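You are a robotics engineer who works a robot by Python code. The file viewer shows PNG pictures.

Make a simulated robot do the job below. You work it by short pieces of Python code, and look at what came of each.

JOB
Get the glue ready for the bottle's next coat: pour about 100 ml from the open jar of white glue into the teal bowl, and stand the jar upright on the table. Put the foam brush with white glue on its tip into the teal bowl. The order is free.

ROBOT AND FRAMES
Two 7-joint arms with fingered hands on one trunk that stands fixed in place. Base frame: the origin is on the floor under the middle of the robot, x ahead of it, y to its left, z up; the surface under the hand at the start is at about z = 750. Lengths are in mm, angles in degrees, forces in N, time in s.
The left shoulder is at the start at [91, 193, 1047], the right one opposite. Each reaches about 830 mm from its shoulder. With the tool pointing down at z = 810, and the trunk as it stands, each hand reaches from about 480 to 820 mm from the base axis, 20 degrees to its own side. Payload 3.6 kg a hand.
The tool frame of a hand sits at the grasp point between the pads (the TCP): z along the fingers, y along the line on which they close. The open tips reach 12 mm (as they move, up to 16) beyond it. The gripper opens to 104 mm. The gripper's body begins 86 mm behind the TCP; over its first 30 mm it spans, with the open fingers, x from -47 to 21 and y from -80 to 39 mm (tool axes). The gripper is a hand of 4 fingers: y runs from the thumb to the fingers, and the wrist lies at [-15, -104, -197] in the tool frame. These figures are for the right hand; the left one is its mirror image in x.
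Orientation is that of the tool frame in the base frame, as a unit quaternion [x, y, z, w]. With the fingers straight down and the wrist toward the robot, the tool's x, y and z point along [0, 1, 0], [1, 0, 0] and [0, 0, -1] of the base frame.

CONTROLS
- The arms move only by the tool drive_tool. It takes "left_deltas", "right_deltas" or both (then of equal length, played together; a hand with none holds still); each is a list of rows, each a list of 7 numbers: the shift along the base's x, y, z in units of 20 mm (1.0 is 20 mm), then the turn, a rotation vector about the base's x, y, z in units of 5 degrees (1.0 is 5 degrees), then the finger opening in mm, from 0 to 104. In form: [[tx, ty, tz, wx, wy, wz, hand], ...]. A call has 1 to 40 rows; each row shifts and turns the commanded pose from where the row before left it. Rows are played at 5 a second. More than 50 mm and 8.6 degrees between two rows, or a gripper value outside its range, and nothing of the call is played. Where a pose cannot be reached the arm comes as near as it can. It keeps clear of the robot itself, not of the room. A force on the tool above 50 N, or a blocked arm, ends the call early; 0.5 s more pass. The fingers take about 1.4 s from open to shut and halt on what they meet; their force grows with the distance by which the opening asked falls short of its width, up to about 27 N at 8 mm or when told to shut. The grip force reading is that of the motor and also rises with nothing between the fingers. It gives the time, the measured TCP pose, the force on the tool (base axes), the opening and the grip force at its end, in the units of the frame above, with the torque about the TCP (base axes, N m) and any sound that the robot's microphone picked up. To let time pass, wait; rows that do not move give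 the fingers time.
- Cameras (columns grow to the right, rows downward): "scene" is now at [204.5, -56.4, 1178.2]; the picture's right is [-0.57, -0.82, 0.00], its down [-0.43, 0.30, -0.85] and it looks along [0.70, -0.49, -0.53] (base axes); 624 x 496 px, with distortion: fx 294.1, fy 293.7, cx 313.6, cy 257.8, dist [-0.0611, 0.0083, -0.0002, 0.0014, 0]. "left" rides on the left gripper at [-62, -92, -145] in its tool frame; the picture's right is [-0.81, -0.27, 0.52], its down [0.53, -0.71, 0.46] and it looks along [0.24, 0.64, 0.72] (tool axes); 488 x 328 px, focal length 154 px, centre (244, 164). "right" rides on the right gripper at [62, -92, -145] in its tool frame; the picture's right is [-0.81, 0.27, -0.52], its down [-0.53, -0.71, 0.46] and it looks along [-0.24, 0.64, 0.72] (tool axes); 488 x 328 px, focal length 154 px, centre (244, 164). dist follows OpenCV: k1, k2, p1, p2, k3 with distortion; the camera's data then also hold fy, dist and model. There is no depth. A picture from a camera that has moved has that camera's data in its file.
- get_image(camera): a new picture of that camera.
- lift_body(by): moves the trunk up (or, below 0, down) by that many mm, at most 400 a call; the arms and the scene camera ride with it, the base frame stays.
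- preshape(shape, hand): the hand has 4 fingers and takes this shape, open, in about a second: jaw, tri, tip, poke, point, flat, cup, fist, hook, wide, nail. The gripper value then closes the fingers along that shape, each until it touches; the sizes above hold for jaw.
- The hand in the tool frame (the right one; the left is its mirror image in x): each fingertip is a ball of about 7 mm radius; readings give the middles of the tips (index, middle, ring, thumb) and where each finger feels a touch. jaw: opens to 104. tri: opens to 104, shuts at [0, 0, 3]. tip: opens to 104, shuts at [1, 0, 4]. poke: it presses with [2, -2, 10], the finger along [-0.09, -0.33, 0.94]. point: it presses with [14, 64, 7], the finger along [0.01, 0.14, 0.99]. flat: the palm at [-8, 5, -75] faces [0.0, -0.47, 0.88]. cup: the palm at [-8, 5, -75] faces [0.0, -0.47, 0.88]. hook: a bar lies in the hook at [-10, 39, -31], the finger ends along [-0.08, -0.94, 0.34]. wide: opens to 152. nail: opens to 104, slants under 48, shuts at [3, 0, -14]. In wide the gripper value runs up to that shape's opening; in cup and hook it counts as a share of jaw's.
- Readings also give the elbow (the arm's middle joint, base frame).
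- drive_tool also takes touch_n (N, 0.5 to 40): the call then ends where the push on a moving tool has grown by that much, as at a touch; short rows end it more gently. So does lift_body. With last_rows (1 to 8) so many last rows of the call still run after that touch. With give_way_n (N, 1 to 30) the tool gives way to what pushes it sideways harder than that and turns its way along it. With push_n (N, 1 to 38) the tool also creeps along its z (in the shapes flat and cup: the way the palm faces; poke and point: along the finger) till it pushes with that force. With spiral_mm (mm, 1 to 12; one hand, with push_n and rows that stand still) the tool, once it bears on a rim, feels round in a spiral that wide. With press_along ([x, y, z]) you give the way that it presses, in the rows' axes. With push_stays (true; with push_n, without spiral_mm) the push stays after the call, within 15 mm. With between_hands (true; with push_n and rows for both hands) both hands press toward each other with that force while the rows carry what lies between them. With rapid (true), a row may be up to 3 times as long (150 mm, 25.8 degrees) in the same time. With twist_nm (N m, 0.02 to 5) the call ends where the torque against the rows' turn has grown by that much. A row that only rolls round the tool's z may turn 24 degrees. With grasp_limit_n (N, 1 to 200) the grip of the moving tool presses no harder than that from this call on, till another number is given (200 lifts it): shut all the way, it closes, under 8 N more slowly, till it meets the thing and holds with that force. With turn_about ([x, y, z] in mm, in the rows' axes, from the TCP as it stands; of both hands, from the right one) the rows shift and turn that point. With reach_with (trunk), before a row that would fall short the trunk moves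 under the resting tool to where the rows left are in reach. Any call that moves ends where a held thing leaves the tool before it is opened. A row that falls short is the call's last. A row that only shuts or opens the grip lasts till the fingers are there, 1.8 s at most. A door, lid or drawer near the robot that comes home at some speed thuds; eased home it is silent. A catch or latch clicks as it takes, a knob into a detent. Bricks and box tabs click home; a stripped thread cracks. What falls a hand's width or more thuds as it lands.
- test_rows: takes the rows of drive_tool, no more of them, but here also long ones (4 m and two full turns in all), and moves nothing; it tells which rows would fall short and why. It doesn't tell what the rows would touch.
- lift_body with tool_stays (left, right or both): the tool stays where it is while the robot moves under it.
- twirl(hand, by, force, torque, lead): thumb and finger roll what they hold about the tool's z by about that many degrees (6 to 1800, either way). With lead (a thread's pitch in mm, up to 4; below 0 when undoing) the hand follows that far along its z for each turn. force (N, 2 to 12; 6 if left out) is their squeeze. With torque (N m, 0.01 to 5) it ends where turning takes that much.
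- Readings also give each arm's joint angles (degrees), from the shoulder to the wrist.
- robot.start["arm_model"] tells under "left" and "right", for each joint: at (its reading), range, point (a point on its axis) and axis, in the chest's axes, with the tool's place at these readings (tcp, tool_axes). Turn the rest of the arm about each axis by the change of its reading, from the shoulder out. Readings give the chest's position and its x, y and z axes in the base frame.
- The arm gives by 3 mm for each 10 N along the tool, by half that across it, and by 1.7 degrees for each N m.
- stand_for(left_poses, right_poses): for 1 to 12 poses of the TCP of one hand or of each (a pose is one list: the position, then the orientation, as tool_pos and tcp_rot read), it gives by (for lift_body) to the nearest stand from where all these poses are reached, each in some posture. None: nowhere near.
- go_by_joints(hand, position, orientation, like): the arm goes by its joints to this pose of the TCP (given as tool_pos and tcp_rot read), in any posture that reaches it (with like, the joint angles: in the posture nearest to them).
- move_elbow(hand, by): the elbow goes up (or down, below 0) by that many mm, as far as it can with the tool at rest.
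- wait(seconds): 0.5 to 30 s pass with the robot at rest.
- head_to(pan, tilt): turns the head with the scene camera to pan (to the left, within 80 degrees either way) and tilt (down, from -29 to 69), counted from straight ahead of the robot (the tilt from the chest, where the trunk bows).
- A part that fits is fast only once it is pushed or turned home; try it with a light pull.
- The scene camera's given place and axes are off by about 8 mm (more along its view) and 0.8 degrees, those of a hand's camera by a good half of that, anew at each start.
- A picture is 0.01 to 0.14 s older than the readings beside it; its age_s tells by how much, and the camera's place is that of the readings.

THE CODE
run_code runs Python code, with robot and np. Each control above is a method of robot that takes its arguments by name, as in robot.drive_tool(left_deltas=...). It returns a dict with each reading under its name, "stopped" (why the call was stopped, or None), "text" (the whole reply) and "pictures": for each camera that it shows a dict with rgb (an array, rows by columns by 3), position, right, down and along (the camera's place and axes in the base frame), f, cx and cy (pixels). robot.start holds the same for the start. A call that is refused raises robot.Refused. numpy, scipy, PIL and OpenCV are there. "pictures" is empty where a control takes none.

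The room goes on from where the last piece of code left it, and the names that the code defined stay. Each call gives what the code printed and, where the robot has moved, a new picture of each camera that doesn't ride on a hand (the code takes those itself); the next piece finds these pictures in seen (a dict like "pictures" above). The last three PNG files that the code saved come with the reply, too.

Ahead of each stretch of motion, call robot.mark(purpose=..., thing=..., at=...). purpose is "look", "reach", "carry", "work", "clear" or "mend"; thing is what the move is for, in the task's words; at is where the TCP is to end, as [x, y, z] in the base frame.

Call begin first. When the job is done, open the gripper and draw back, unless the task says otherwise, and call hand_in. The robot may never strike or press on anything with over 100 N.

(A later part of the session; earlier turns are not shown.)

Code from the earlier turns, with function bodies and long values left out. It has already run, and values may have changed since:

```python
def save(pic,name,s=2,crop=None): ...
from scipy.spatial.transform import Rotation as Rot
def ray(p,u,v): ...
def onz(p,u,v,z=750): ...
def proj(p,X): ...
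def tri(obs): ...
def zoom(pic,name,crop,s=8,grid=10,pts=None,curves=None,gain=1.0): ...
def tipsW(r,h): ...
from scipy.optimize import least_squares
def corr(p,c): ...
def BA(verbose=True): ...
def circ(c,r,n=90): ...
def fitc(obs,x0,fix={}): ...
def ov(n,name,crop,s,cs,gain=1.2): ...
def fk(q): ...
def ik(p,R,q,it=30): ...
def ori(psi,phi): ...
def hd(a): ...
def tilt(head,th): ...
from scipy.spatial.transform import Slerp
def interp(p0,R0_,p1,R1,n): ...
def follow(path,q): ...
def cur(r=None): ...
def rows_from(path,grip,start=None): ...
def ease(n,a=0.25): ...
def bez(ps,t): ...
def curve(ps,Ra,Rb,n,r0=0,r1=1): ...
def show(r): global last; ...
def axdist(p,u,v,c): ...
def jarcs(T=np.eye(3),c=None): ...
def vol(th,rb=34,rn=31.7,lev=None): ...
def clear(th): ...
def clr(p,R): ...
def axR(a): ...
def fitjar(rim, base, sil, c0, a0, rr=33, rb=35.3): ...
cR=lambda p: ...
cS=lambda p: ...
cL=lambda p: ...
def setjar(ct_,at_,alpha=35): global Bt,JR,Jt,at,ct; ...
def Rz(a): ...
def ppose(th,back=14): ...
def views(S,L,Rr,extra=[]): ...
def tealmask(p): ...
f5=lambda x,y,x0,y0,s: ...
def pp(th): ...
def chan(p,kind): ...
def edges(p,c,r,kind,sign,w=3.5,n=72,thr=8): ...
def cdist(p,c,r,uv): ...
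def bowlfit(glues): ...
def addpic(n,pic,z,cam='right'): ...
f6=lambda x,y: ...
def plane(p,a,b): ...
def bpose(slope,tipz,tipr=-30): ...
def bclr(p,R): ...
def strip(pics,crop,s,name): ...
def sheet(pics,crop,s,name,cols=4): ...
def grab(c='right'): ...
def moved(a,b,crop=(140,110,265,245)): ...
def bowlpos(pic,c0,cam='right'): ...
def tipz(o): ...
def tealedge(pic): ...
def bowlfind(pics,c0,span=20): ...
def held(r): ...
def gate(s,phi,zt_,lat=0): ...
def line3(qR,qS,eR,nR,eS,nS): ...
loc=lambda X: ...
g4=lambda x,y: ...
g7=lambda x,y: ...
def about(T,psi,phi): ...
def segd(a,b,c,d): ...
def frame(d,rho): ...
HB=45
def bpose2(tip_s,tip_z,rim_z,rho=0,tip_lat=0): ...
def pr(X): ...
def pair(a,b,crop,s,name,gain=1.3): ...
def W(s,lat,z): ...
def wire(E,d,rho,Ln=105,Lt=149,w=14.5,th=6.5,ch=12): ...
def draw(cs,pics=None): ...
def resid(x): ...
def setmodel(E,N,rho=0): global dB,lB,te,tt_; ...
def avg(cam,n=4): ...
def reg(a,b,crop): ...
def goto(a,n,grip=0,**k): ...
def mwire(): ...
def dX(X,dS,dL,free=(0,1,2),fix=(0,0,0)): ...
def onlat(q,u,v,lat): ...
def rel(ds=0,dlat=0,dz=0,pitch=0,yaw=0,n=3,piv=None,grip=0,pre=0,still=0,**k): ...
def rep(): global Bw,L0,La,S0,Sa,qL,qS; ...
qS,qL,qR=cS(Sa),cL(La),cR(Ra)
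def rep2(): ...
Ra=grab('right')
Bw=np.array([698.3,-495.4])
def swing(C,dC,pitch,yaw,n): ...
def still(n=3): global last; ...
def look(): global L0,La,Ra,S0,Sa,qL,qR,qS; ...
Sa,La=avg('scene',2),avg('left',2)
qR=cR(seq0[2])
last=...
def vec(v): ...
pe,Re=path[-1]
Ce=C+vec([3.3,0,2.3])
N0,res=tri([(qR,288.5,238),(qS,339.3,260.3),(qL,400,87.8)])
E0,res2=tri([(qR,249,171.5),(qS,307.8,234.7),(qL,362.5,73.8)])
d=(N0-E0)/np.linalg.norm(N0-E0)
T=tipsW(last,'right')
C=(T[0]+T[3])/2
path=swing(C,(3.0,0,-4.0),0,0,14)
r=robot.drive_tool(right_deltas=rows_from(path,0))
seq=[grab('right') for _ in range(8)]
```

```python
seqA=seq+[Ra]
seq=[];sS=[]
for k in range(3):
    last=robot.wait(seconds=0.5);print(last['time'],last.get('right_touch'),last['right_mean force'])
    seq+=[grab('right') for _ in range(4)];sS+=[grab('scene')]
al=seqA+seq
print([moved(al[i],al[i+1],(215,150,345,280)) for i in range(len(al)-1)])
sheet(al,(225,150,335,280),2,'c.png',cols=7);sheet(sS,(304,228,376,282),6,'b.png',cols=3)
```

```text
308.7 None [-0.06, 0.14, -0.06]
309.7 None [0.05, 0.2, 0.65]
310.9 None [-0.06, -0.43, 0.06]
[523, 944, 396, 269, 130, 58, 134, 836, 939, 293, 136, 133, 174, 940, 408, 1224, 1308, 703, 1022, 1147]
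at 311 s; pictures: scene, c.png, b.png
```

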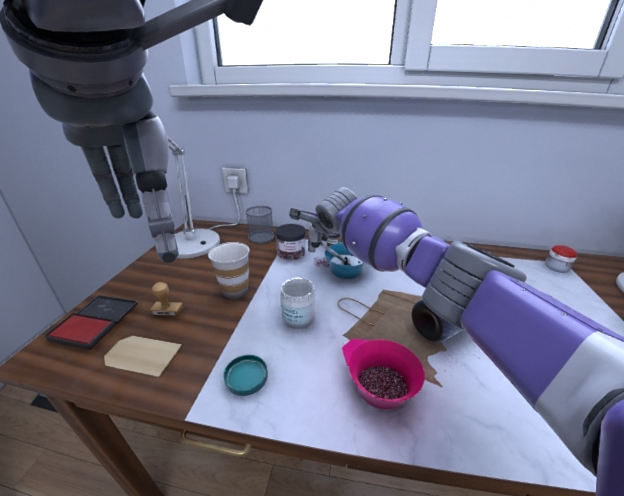

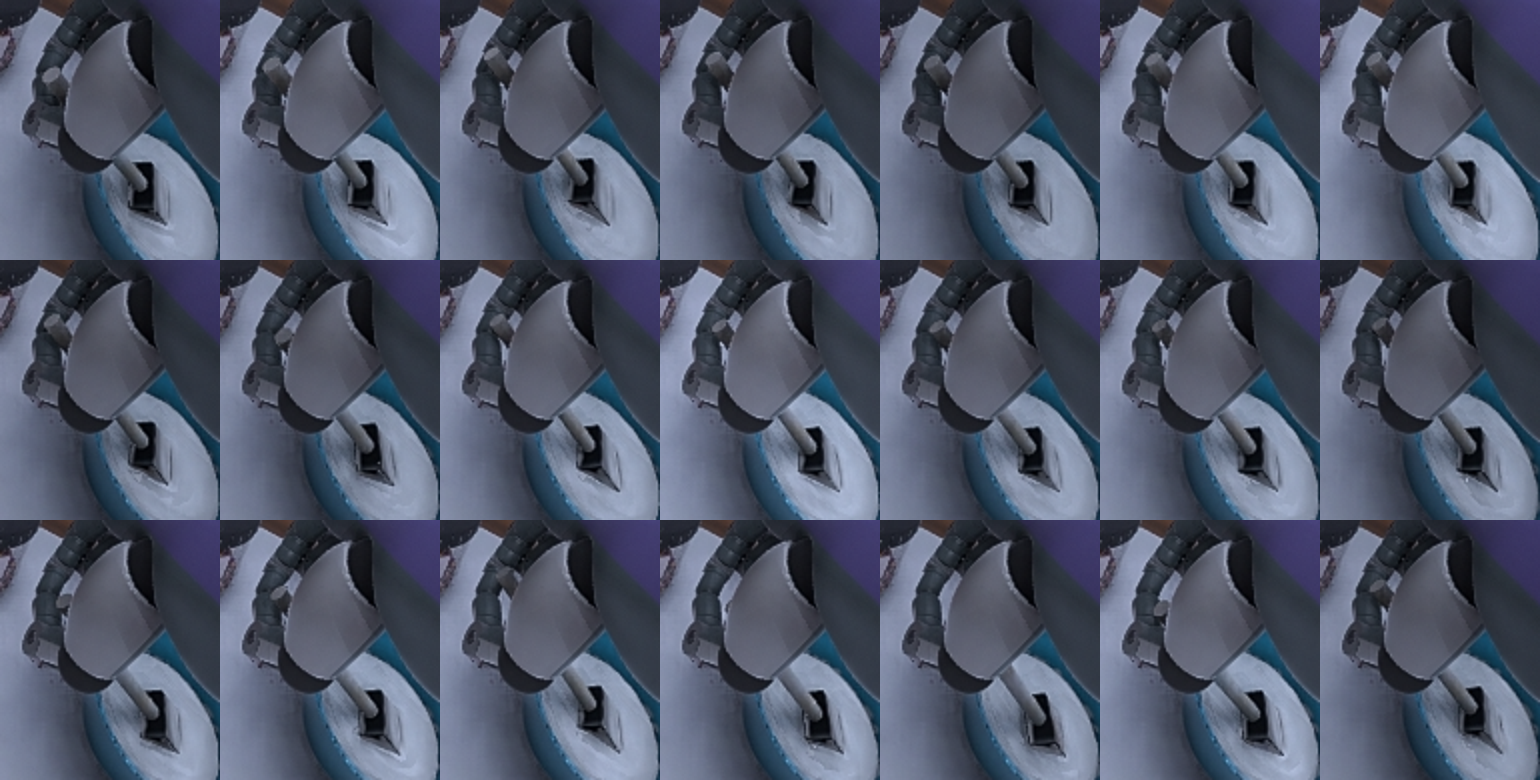

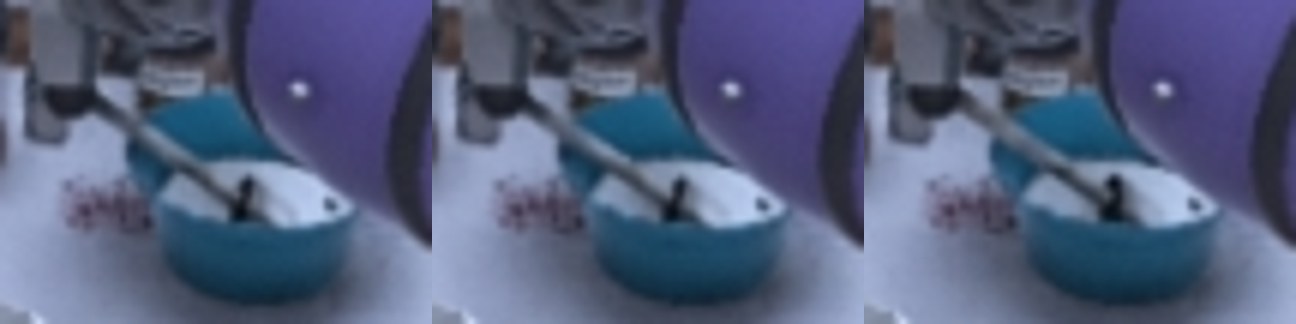

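```python
p,R=cur();T=tipsW(last,'right');C=(T[0]+T[3])/2;Ct=R.T@(C-p);print(loc(C))
R1=Rot.from_rotvec(hd(42)*np.radians(-4)).as_matrix()@ori(42,48)
print('y',R1[:,1].round(3),'z',R1[:,2].round(3))
sl=Slerp([0,1],Rot.from_matrix([R,R1]))
way=[C,W(92,-2.3,815.3),W(83,-2.2,812.5),W(81.5,-2,818),W(81.5,-2,821.5)]
path=[]
for a,b,n,t0,t1 in [(0,1,2,0,0),(1,2,3,0,0.1),(2,3,3,0.1,0.5),(3,4,5,0.5,1)]:
    for u in np.linspace(0,1,n+1)[1:]:
        Q=sl(min(1,t0+(t1-t0)*u)).as_matrix();path.append((way[a]+(way[b]-way[a])*u-Q@Ct,Q))
path+=[path[-1]]*3
print(robot.test_rows(right_deltas=rows_from(path,0))['text'][:200])
```

```text
[ 98.1  -2.4 822.8]
y [ 0.668 -0.741  0.07 ] z [ 0.532  0.409 -0.741]
rows 16 max mm 4.8 deg 3.7
every row is in reach
right fingertips at the last pose, as now bent (base frame): [[759.0, -440.0, 822.0], [725.0, -459.0, 845.0], [712.0, -470.0, 839.0], [751.0, -432.0, 821.0]]
at 314 s; pictures: scene
```

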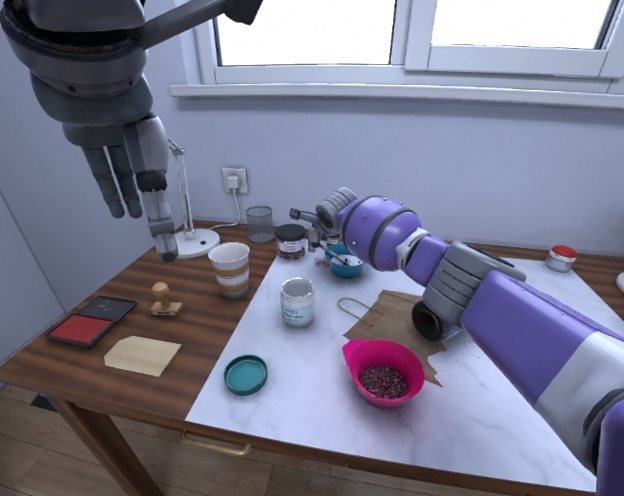

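```python
last=robot.wait(seconds=0.5)
seq=[grab('right') for _ in range(6)]
sheet(seq,(215,150,345,290),3,'c.png',cols=3)
```

```text
at 317 s; pictures: scene, c.png
```

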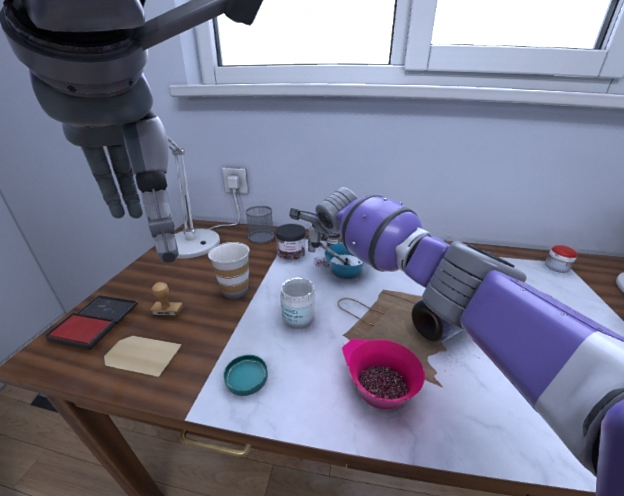

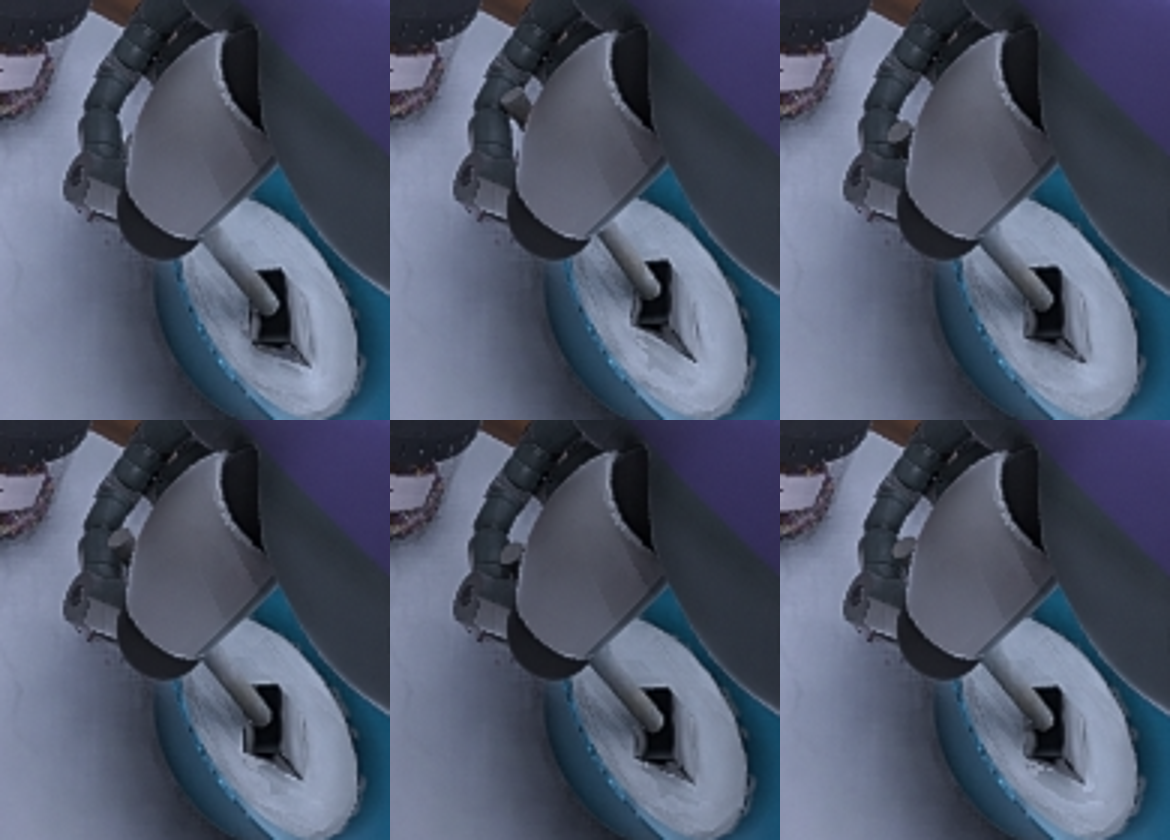

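```python
robot.mark(purpose='mend',thing='foam brush with white glue on its tip',at=[float(x) for x in path[-1][0]])
r=robot.drive_tool(right_deltas=rows_from(path,0,start=(p,R)),touch_n=3);show(r)
seq=[grab('right') for _ in range(8)];print([moved(seq[i],seq[i+1],(215,150,345,280)) for i in range(7)],[s['age_s'] for s in seq])
look();print([loc(t) for t in tipsW(last,'right')])
```

```text
rows 16 max mm 4.8 deg 3.7
{'stopped': None, 'time': 320.8, 'right_tool_pos': [762.5, -432.5, 806.4], 'right_tcp_rot': [0.869, 0.344, 0.342, -0.1], 'right_wrist_force': [0.3, 0.2, -0.2], 'right_mean force': [-0.29, 0.16, -0.05], 'right_ft_torque': [0.02, -0.01, 0.02], 'right_grip_width': 0.0, 'right_finger_force': 6.3, 'right_shape': 'nail', 'right_fingertips': [[3.7, 4.4, -15.2], [-9.3, -2.4, -58.2], [-25.2, -4.0, -65.8], [3.5, -6.6, -16.7]], 'right_joint angles': [93.8, 47.3, -47.1, 53.7, 53.4, -36.0, 64.0], 'right_elbow': [295.8, -411.6, 944.2], 'chest position': [74.7, -1.0, 1057.1]}
["right joints allow a turn about the tool's z of: [50.0, -10.0]"]
[473, 814, 0, 24, 4, 0, 0] [0.087, 0.1, 0.11, 0.091, 0.101, 0.101, 0.091, 0.081]
[array([ 82.4,   4.1, 820.5]), array([ 44.6,  -6.3, 843.5]), array([ 27.8,  -8.5, 838.5]), array([ 81.8,  -7. , 820.8])]
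at 322 s; pictures: scene, a.png, b.png, c.png
```

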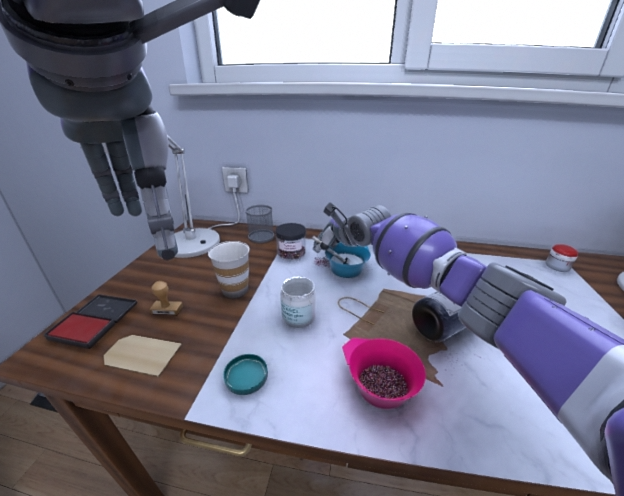

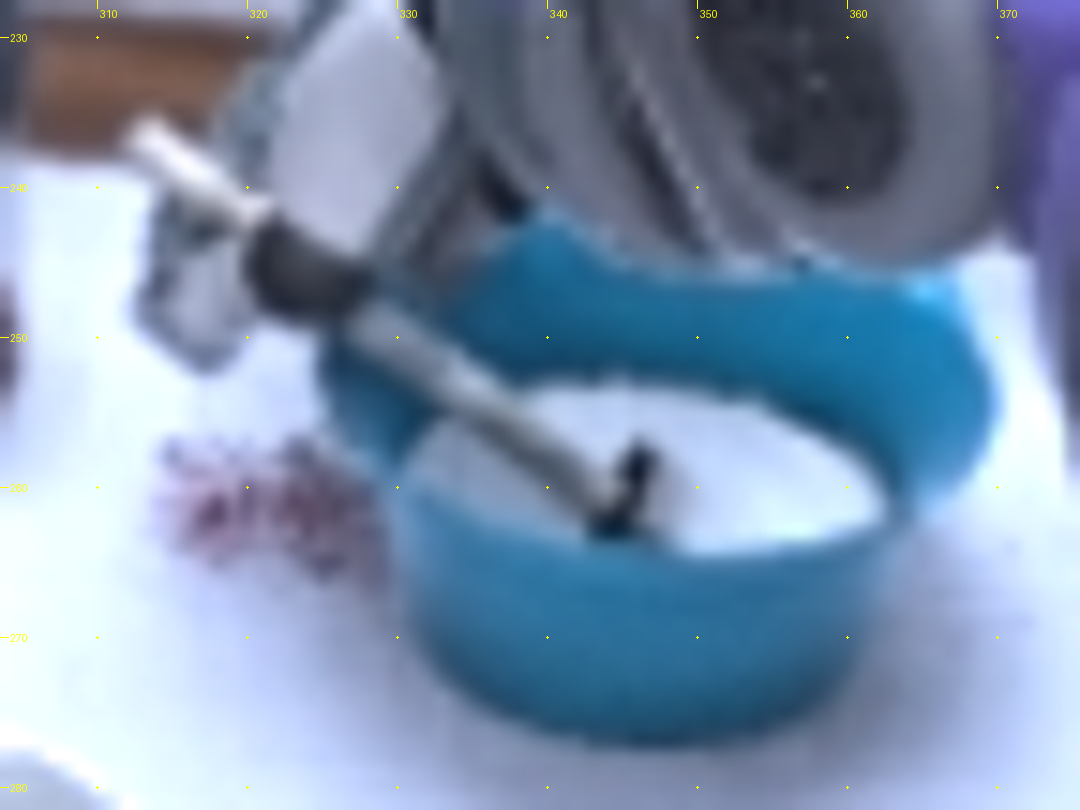

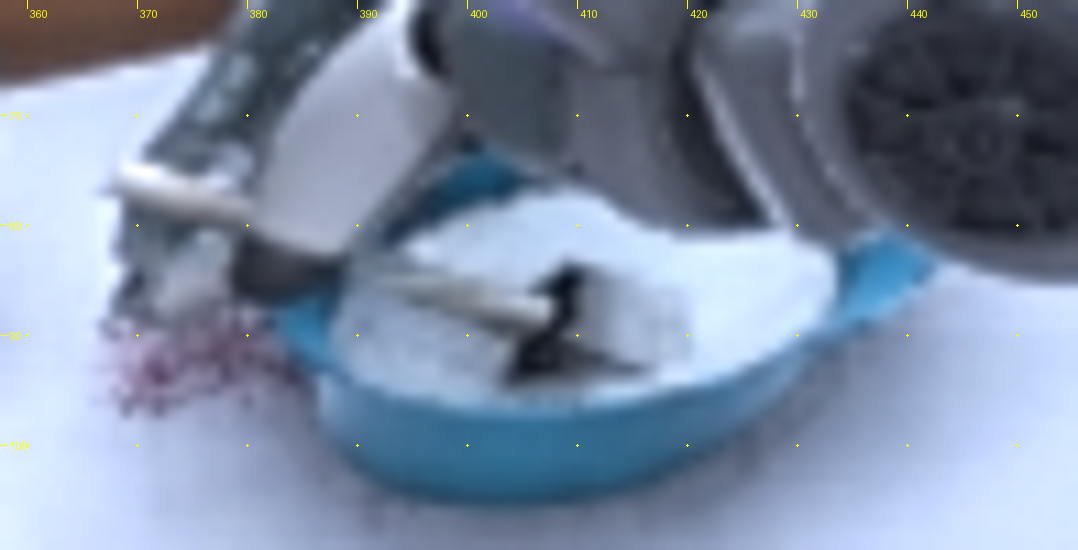

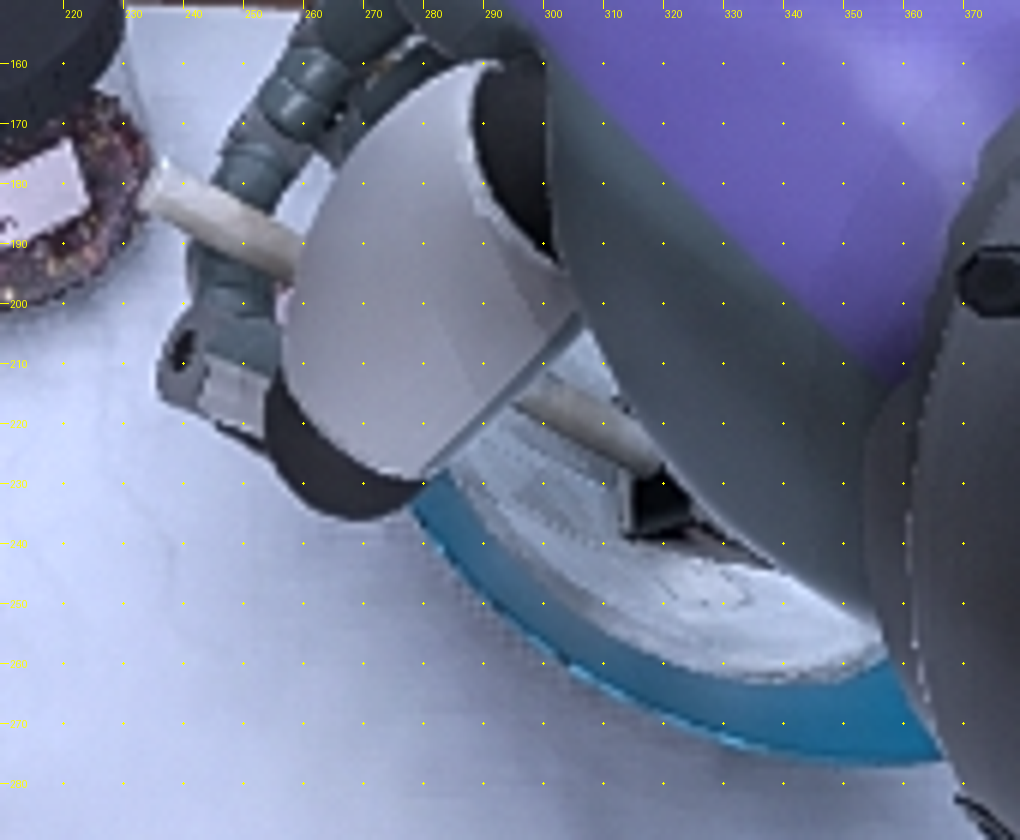

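```python
N0,res=tri([(qR,319,228.5),(qS,344.6,261.3),(qL,407.5,88.3)]);E0,res2=tri([(qR,235,180.5),(qS,312.2,236.2),(qL,367.8,75.5)]);d=(N0-E0)/np.linalg.norm(N0-E0)
print(loc(N0),loc(E0),res,res2,'slant',np.degrees(np.arcsin(-d[2])),loc(E0+149*d))
p,R=cur();T=tipsW(last,'right');C=(T[0]+T[3])/2;Ct=R.T@(C-p)
print('rod in tool',(R.T@(E0-p)).round(1),(R.T@(N0-p)).round(1))
R1=ori(32,46);sl=Slerp([0,1],Rot.from_matrix([R,R1]))
path=[]
for t in np.clip(ease(8),0,1):
    Q=sl(t).as_matrix();path.append((C+vec([0,-1.5,0.5])*t-Q@Ct,Q))
path+=[path[-1]]*3
print(robot.test_rows(right_deltas=rows_from(path,0))['text'][:200])
robot.mark(purpose='mend',thing='foam brush with white glue on its tip',at=[float(x) for x in path[-1][0]])
r=robot.drive_tool(right_deltas=rows_from(path,0),touch_n=3);show(r)
seq=[grab('right') for _ in range(6)];print([moved(seq[i],seq[i+1],(215,150,345,280)) for i in range(5)],[s['age_s'] for s in seq])
look();print([loc(t) for t in tipsW(last,'right')])
```

```text
[  4.8 -17.  785.6] [ 90.6 -12.3 845.7] [array([ 0.2, -1.2]), array([-0.1, -0.7]), array([-0.2,  1.2])] [array([-0.8, -1.3]), array([ 0.2, -0.1]), array([0.2, 0.5])] slant 34.969387842689045 [-31.3 -19.  760.3]
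rod in tool [ 26.6 -10.8 -29.9] [-77.5 -14.5 -42.2]
rows 11 max mm 0.2 deg 1.7
every row is in reach
right fingertips at the last pose, as now bent (base frame): [[758.0, -439.0, 822.0], [720.0, -454.0, 844.0], [706.0, -462.0, 837.0], [751.0, -431.0, 822.0]]
rows 11 max mm 0.2 deg 1.7
{'stopped': None, 'time': 323.9, 'right_tool_pos': [762.5, -432.4, 807.9], 'right_tcp_rot': [0.89, 0.26, 0.361, -0.1], 'right_wrist_force': [0.2, -0.1, -0.1], 'right_mean force': [0.45, 0.13, 0.99], 'right_ft_torque': [-0.04, 0.01, 0.03], 'right_grip_width': 0.0, 'right_finger_force': 6.2, 'right_shape': 'nail', 'right_fingertips': [[3.7, 4.4, -15.2], [-8.7, -1.9, -59.1], [-25.2, -4.0, -65.8], [3.5, -6.6, -16.7]], 'right_touch': [None, [-10.6, -6.8, -34.5], None, [3.5, -5.1, -18.0]], 'right_joint angles': [91.4, 47.1, -45.0, 59.2, 39.5, -41.4, 84.5], 'right_elbow': [291.7, -406.7, 938.9], 'chest position': [74.7, -1.0, 1057.1]}
["right joints allow a turn about the tool's z of: [50.0, -30.0]"]
[1, 0, 6, 0, 0] [0.085, 0.109, 0.109, 0.099, 0.099, 0.099]
[array([ 81.3,   3.3, 821.4]), array([ 44.3, -11.7, 844.4]), array([ 28.6, -17.3, 837.7]), array([ 82.6,  -7.7, 822.3])]
at 324 s; pictures: scene, a.png, b.png, c.png
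```

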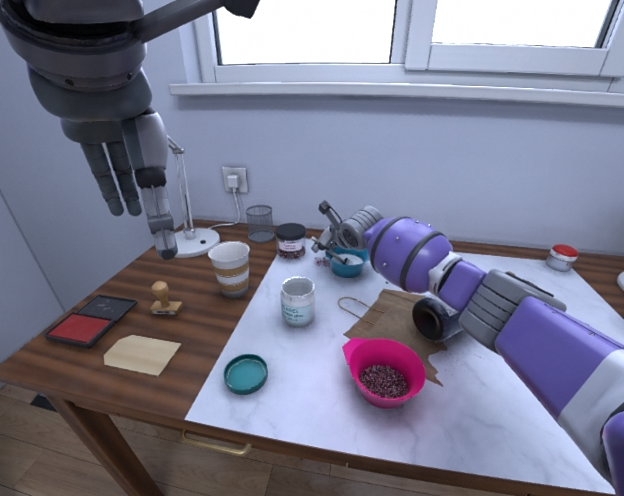

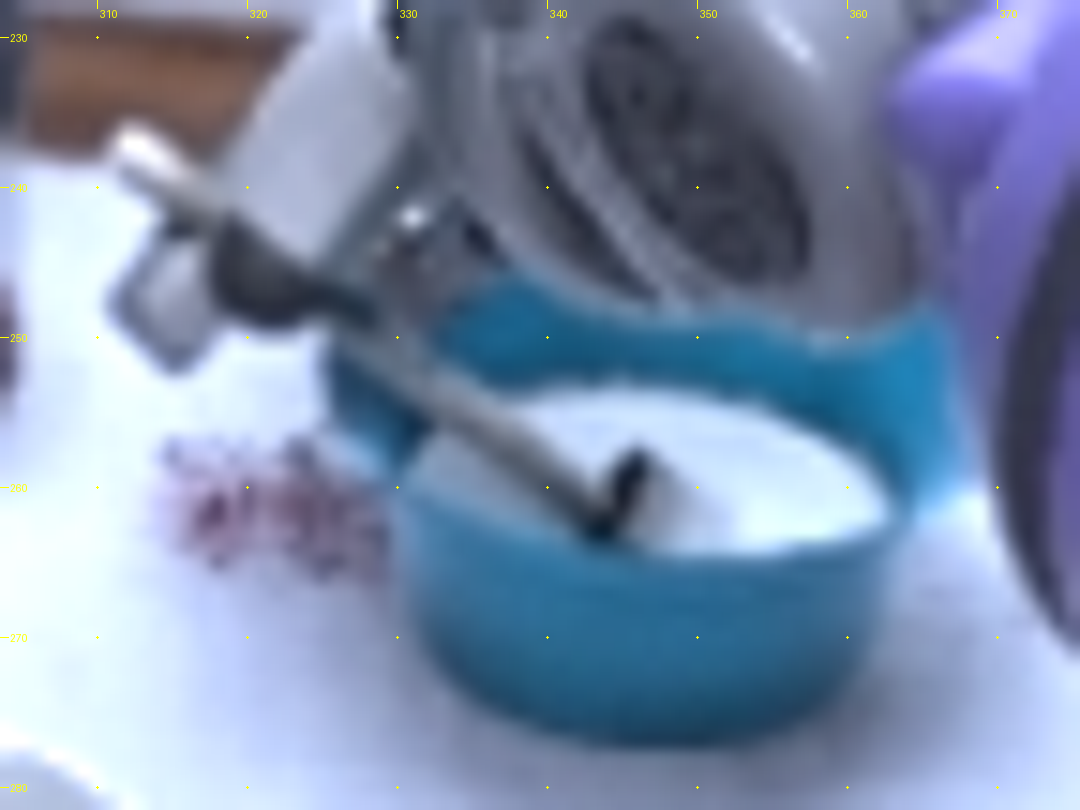

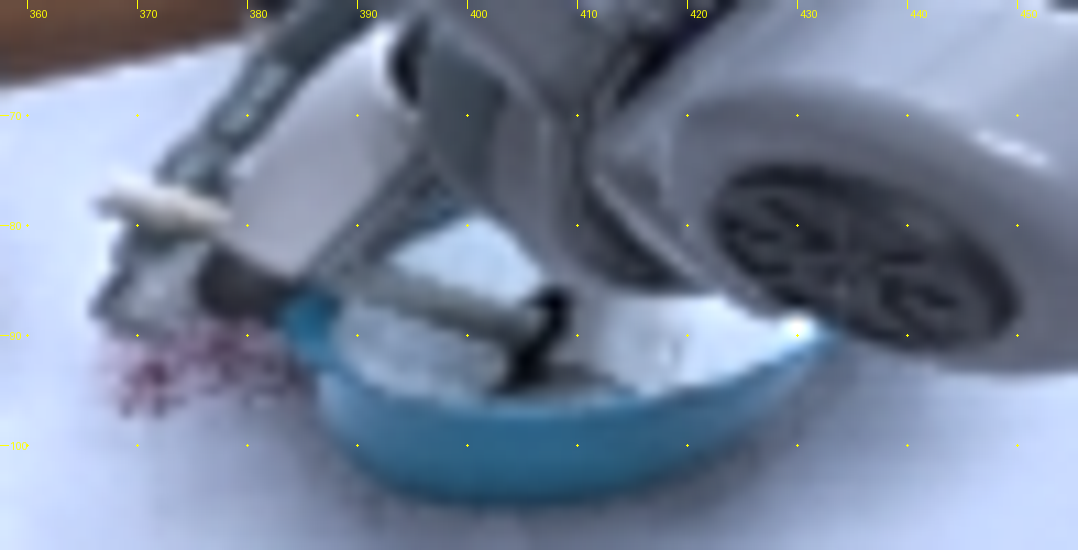

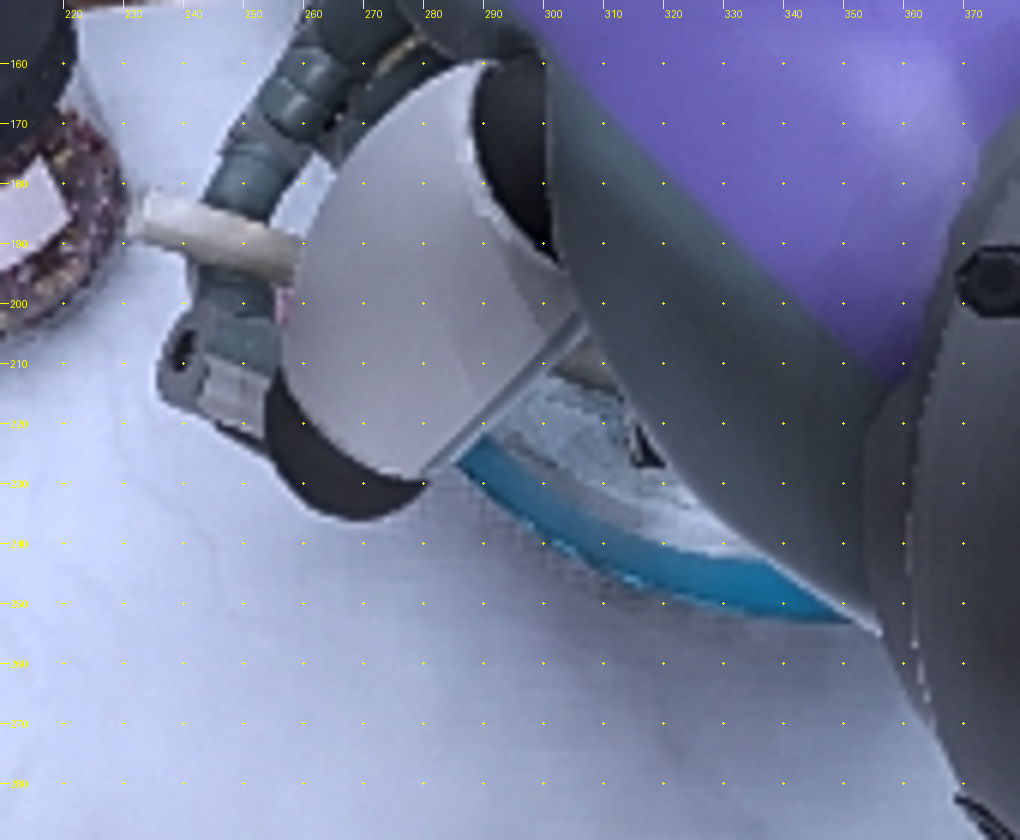

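```python
def resid(x):
    E_=W(*x[:3]);N_=W(*x[3:6]);d_=(N_-E_)/np.linalg.norm(N_-E_);o=[]
    for q,X,u,v in obsE: o+=list(proj(q,E_)[0]-[u,v])
    for q,X,u,v in obsN: o+=list(proj(q,N_)[0]-[u,v])
    for q,u,v in obsL:
        a,b=proj(q,E_+d_*20)[0],proj(q,N_)[0];t=(b-a)/np.linalg.norm(b-a);w=np.array([u,v])-a;o.append(t[0]*w[1]-t[1]*w[0])
    o.append((np.linalg.norm(N_-E_)-106.5)*0.3)
    return np.array(o)
obsE=[(qR,0,231.5,186),(qS,0,311,236.6),(qL,0,366,77.8)];obsN=[(qS,0,344,261.8),(qL,0,406.5,89.8)];obsL=[(qR,307,210),(qR,255,192.5)]
s=least_squares(resid,[92,-5,840,4,-12,780]);print(s.x.round(1),s.fun.round(1))
E=W(*s.x[:3]);N=W(*s.x[3:]);d=(N-E)/np.linalg.norm(N-E)
print('slant',np.degrees(np.arcsin(-d[2])),'tip',loc(E+149*d),[loc(E+t*d) for t in (15,30,45,50)])
p,R=cur();print('rod in tool',(R.T@(E-p)).round(1),(R.T@(N-p)).round(1),[loc(p+R@np.array(t)) for t in last['right_touch'] if t])
print('bowl R',loc(np.r_[bowlpos(Ra,Bw)[0],0]),'S',loc(np.r_[bowlpos(Sa,Bw,'scene')[0],0]),'L',loc(np.r_[bowlpos(La,Bw,'left')[0],0]))
draw(wire(E,d,12),(Sa,La,Ra))
```

```text
[ 92.2 -16.5 844.    5.8 -15.6 781.9] [-0.6 -0.6  0.5  0.8  1.   0.   0.1 -0.3 -0.   0.5  0.3 -0.6 -0. ]
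slant 35.74781112814418 tip [-28.8 -15.2 757. ] [array([ 80. , -16.4, 835.3]), array([ 67.8, -16.2, 826.5]), array([ 55.6, -16.1, 817.7]), array([ 51.6, -16.1, 814.8])]
rod in tool [ 24.  -17.1 -27.3] [-79.7   2.2 -40.8] [array([ 60.6, -12.9, 825.3]), array([ 81.4,  -6.5, 823.2])]
bowl R [ 1.7 -0.7  0. ] S [-0.8  1.3  0. ] L [ -4.4 -20.9   0. ]
at 324 s; pictures: a.png, b.png, c.png
```

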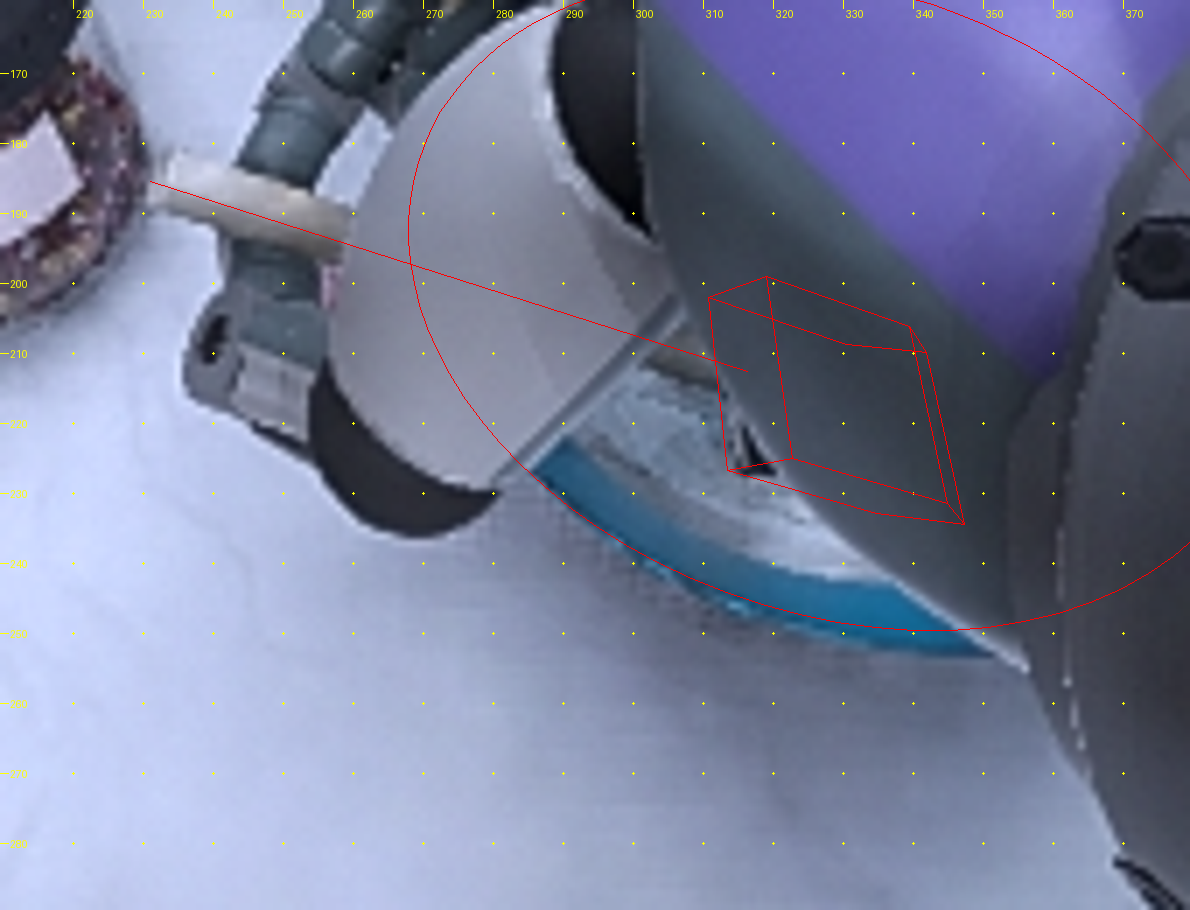

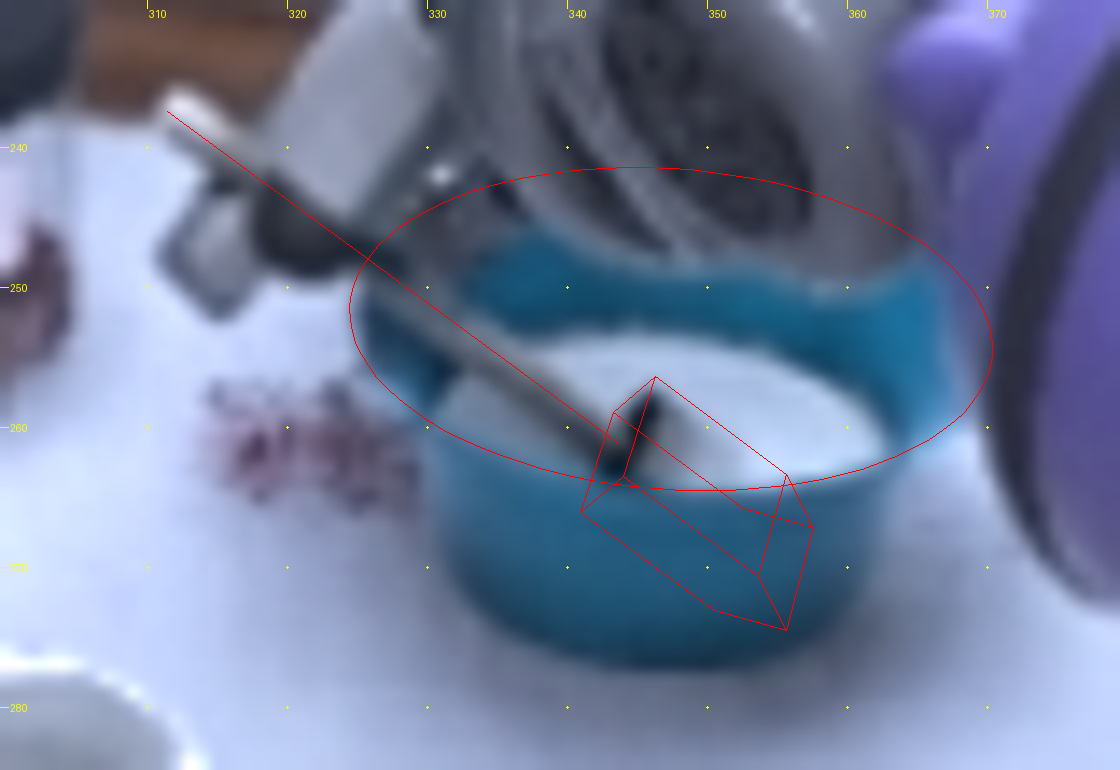

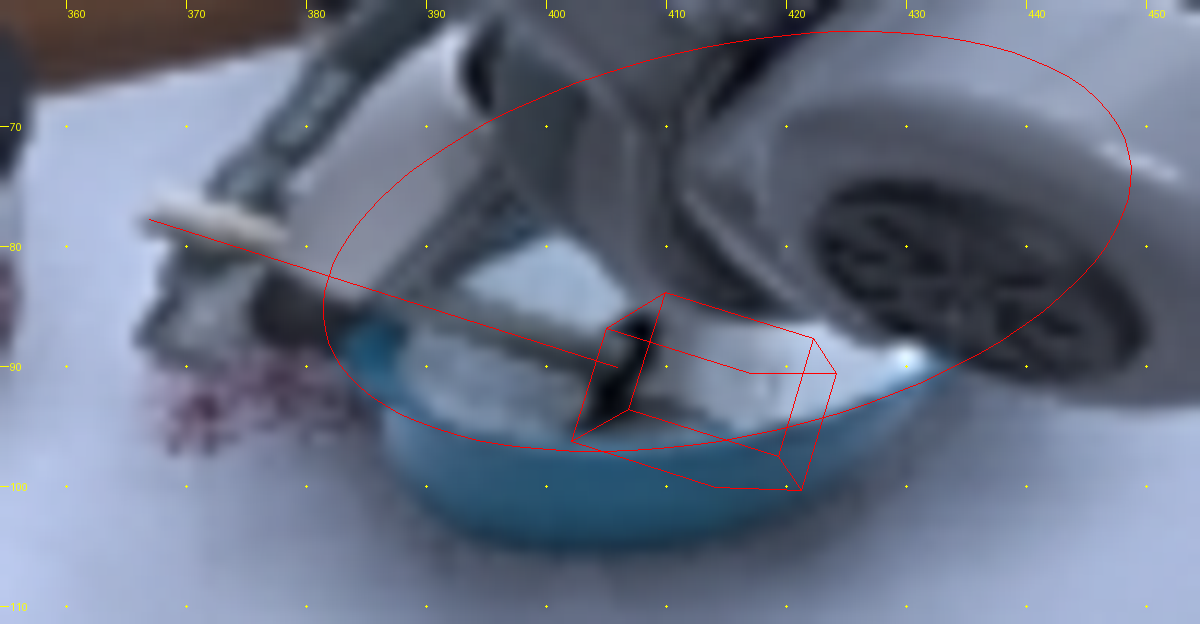

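```python
p,R=cur();T=tipsW(last,'right');C=(T[0]+T[3])/2;Ct=R.T@(C-p)
R1=ori(44,72);sl=Slerp([0,1],Rot.from_matrix([R,R1]))
way=[C,W(82,-3.5,821),W(84,-6,813),W(100,-7,817),W(112,-8,825)]
path=[]
for a,b,n,t0,t1 in [(0,1,5,0,0.7),(1,2,5,0.7,1),(2,3,4,1,1),(3,4,3,1,1)]:
    for u in np.linspace(0,1,n+1)[1:]:
        Q=sl(min(1,t0+(t1-t0)*u)).as_matrix();path.append((way[a]+(way[b]-way[a])*u-Q@Ct,Q))
rows=rows_from(path,0);print(robot.test_rows(right_deltas=rows)['text'][:200])
robot.mark(purpose='clear',thing='foam brush with white glue on its tip',at=[float(x) for x in path[-1][0]])
r=robot.drive_tool(right_deltas=rows,touch_n=3);show(r)
seq=[grab('right') for _ in range(6)];print([moved(seq[i],seq[i+1],(215,150,375,310)) for i in range(5)],[s['age_s'] for s in seq])
look();print([loc(t) for t in tipsW(last,'right')])
sheet(seq,(215,150,375,310),2,'c.png',cols=3)
```

```text
rows 17 max mm 4.8 deg 4.0
every row is in reach
right fingertips at the last pose, as now bent (base frame): [[776.0, -413.0, 824.0], [753.0, -427.0, 862.0], [738.0, -438.0, 863.0], [767.0, -406.0, 825.0]]
{'stopped': None, 'time': 328.1, 'right_tool_pos': [773.5, -409.3, 809.6], 'right_tcp_rot': [0.917, 0.368, 0.144, -0.059], 'right_wrist_force': [-0.4, -0.2, 0.4], 'right_ft_torque': [0.02, -0.02, 0.0], 'right_grip_width': 0.0, 'right_finger_force': 5.7, 'right_shape': 'nail', 'right_fingertips': [[3.7, 4.4, -15.2], [-9.5, -3.2, -58.5], [-25.2, -4.0, -65.8], [3.5, -6.6, -16.7]], 'right_joint angles': [109.9, 32.5, -53.2, 33.7, 43.9, -56.1, 52.5], 'right_elbow': [361.5, -340.5, 988.6], 'chest position': [74.7, -1.1, 1057.1]}
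["right joints allow a turn about the tool's z of: [10.0, -30.0]"]
[1232, 1879, 1796, 1089, 935] [0.089, 0.089, 0.112, 0.103, 0.083, 0.096]
[array([112.8,  -3.3, 825.2]), array([ 87.1, -11.4, 862.4]), array([ 69.9, -12.5, 864.5]), array([112.4, -14.3, 826.6])]
at 329 s; pictures: scene, a.png, b.png, c.png
```

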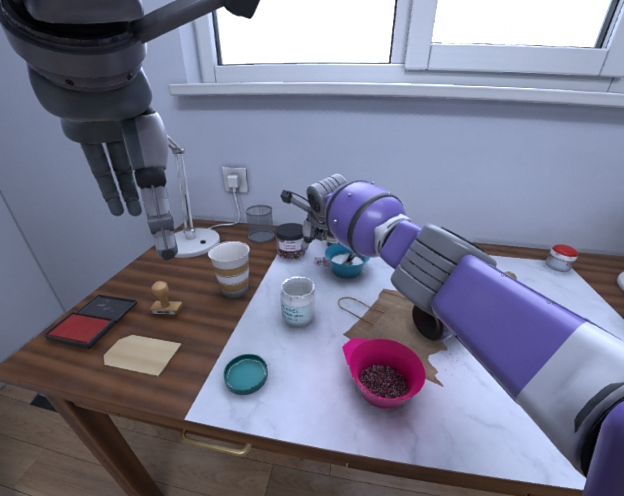

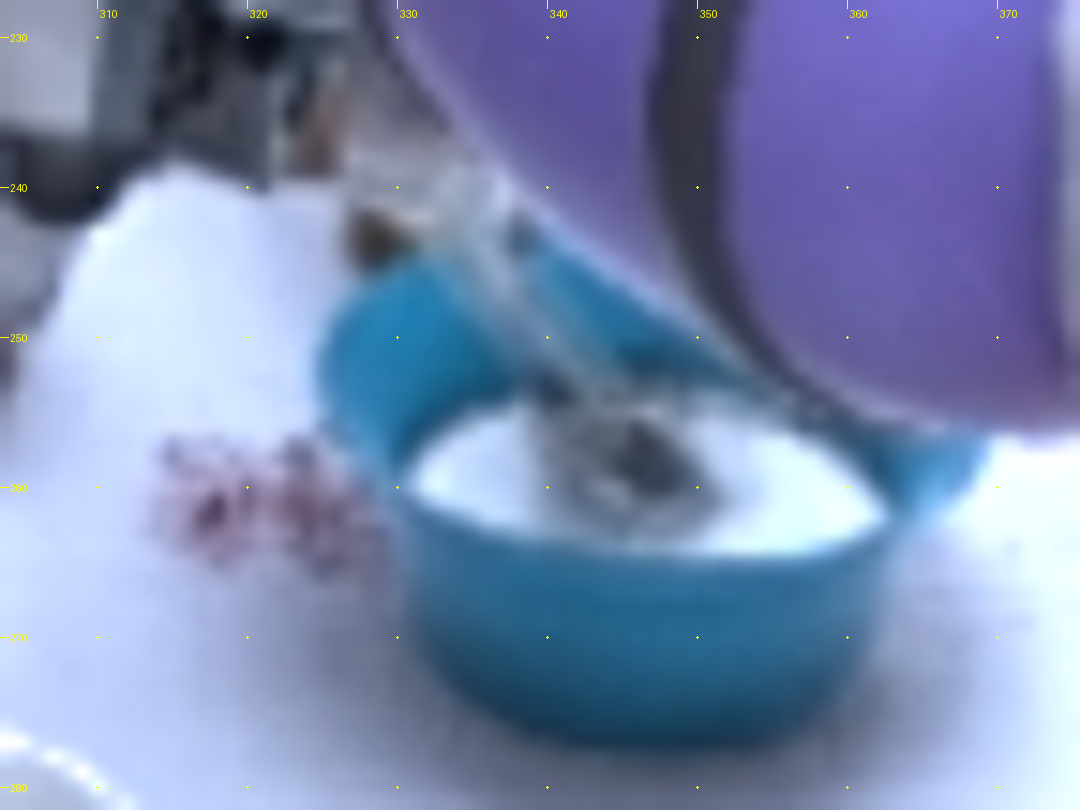

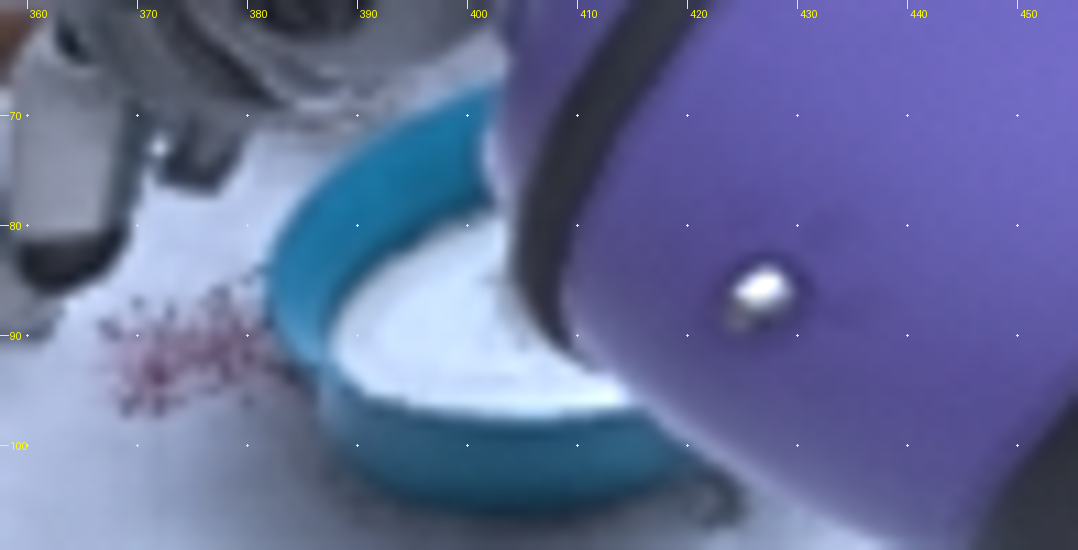

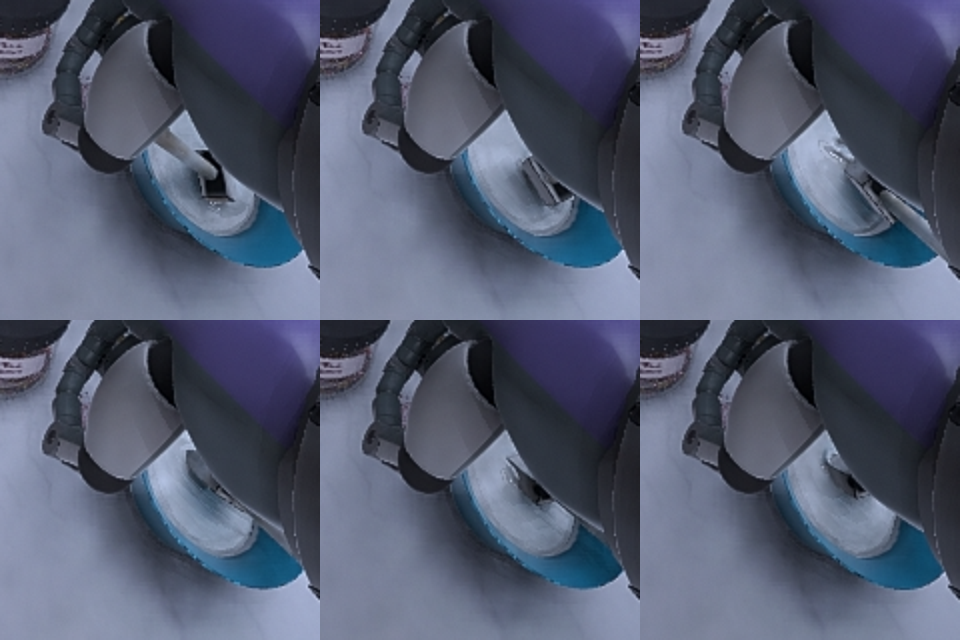

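```python
p,R=cur();Rc=ori(HB,84);hover=W(-8,1.5,886)
sl=Slerp([0,1],Rot.from_matrix([R,Rc]))
ts=np.clip(ease(9),0,1)
path=[(bez([p,p+[0,0,75],(p+hover)/2+[0,0,55],hover],t),sl(t).as_matrix()) for t in ts]
grip=[0,0,12,28,45,62,78,92,104]
rows=rows_from(path,grip);t=robot.test_rows(right_deltas=rows)['text'];print(t[:200],[loc(x[0]) for x in path])
if t.startswith('every'):
    robot.mark(purpose='mend',thing='foam brush with white glue on its tip',at=[float(x) for x in hover.round()])
    r=robot.drive_tool(right_deltas=rows);show(r)
    seq=[grab('right') for _ in range(12)]
    sheet(seq,(170,130,330,290),2,'c.png',cols=4)
    print([loc(t) for t in tipsW(last,'right')],bowlpos(seq[-1],Bw),Bw)
```

```text
rows 9 max mm 24.1 deg 1.7
every row is in reach
right fingertips at the last pose, as now bent (base frame): [[698.0, -504.0, 901.0], [681.0, -511.0, 943.0], [668.0, -523.0, 947.0], [690.0, -497.0, 902.0]] [array([113.6,  -7.7, 820.9]), array([109.9,  -7.4, 840.3]), array([ 99.9,  -6.6, 861.4]), array([ 85. ,  -5.5, 876.6]), array([ 66. ,  -4.1, 886.5]), array([ 44. ,  -2.4, 891.2]), array([ 19.9,  -0.6, 891.2]), array([  1.6,   0.8, 888.3]), array([ -8. ,   1.5, 886. ])]
{'stopped': None, 'time': 333.8, 'right_tool_pos': [695.3, -502.3, 883.6], 'right_tcp_rot': [0.923, 0.381, 0.05, -0.02], 'right_wrist_force': [-0.4, -0.2, 0.2], 'right_ft_torque': [-0.01, 0.01, 0.04], 'right_grip_width': 63.6, 'right_finger_force': 0.0, 'right_shape': 'nail', 'right_fingertips': [[-0.2, 40.9, 0.8], [-8.4, -3.9, -47.6], [-25.0, -7.6, -55.6], [0.3, -40.4, -2.5]], 'right_joint angles': [114.4, 48.3, -55.9, 49.9, 46.6, -72.7, 44.2], 'right_elbow': [315.0, -409.4, 1022.9], 'chest position': [74.7, -1.0, 1057.3]}
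["right joints allow a turn about the tool's z of: [30.0, -50.0]"]
[array([ -7.2,  43.7, 882.8]), array([-20.5,  -1.2, 930. ]), array([-37.8,  -5. , 936.2]), array([ -6.9, -37.6, 886.1])] (array([ 692.6, -495.9]), 55) [ 698.3 -495.4]
at 335 s; pictures: scene, c.png
```

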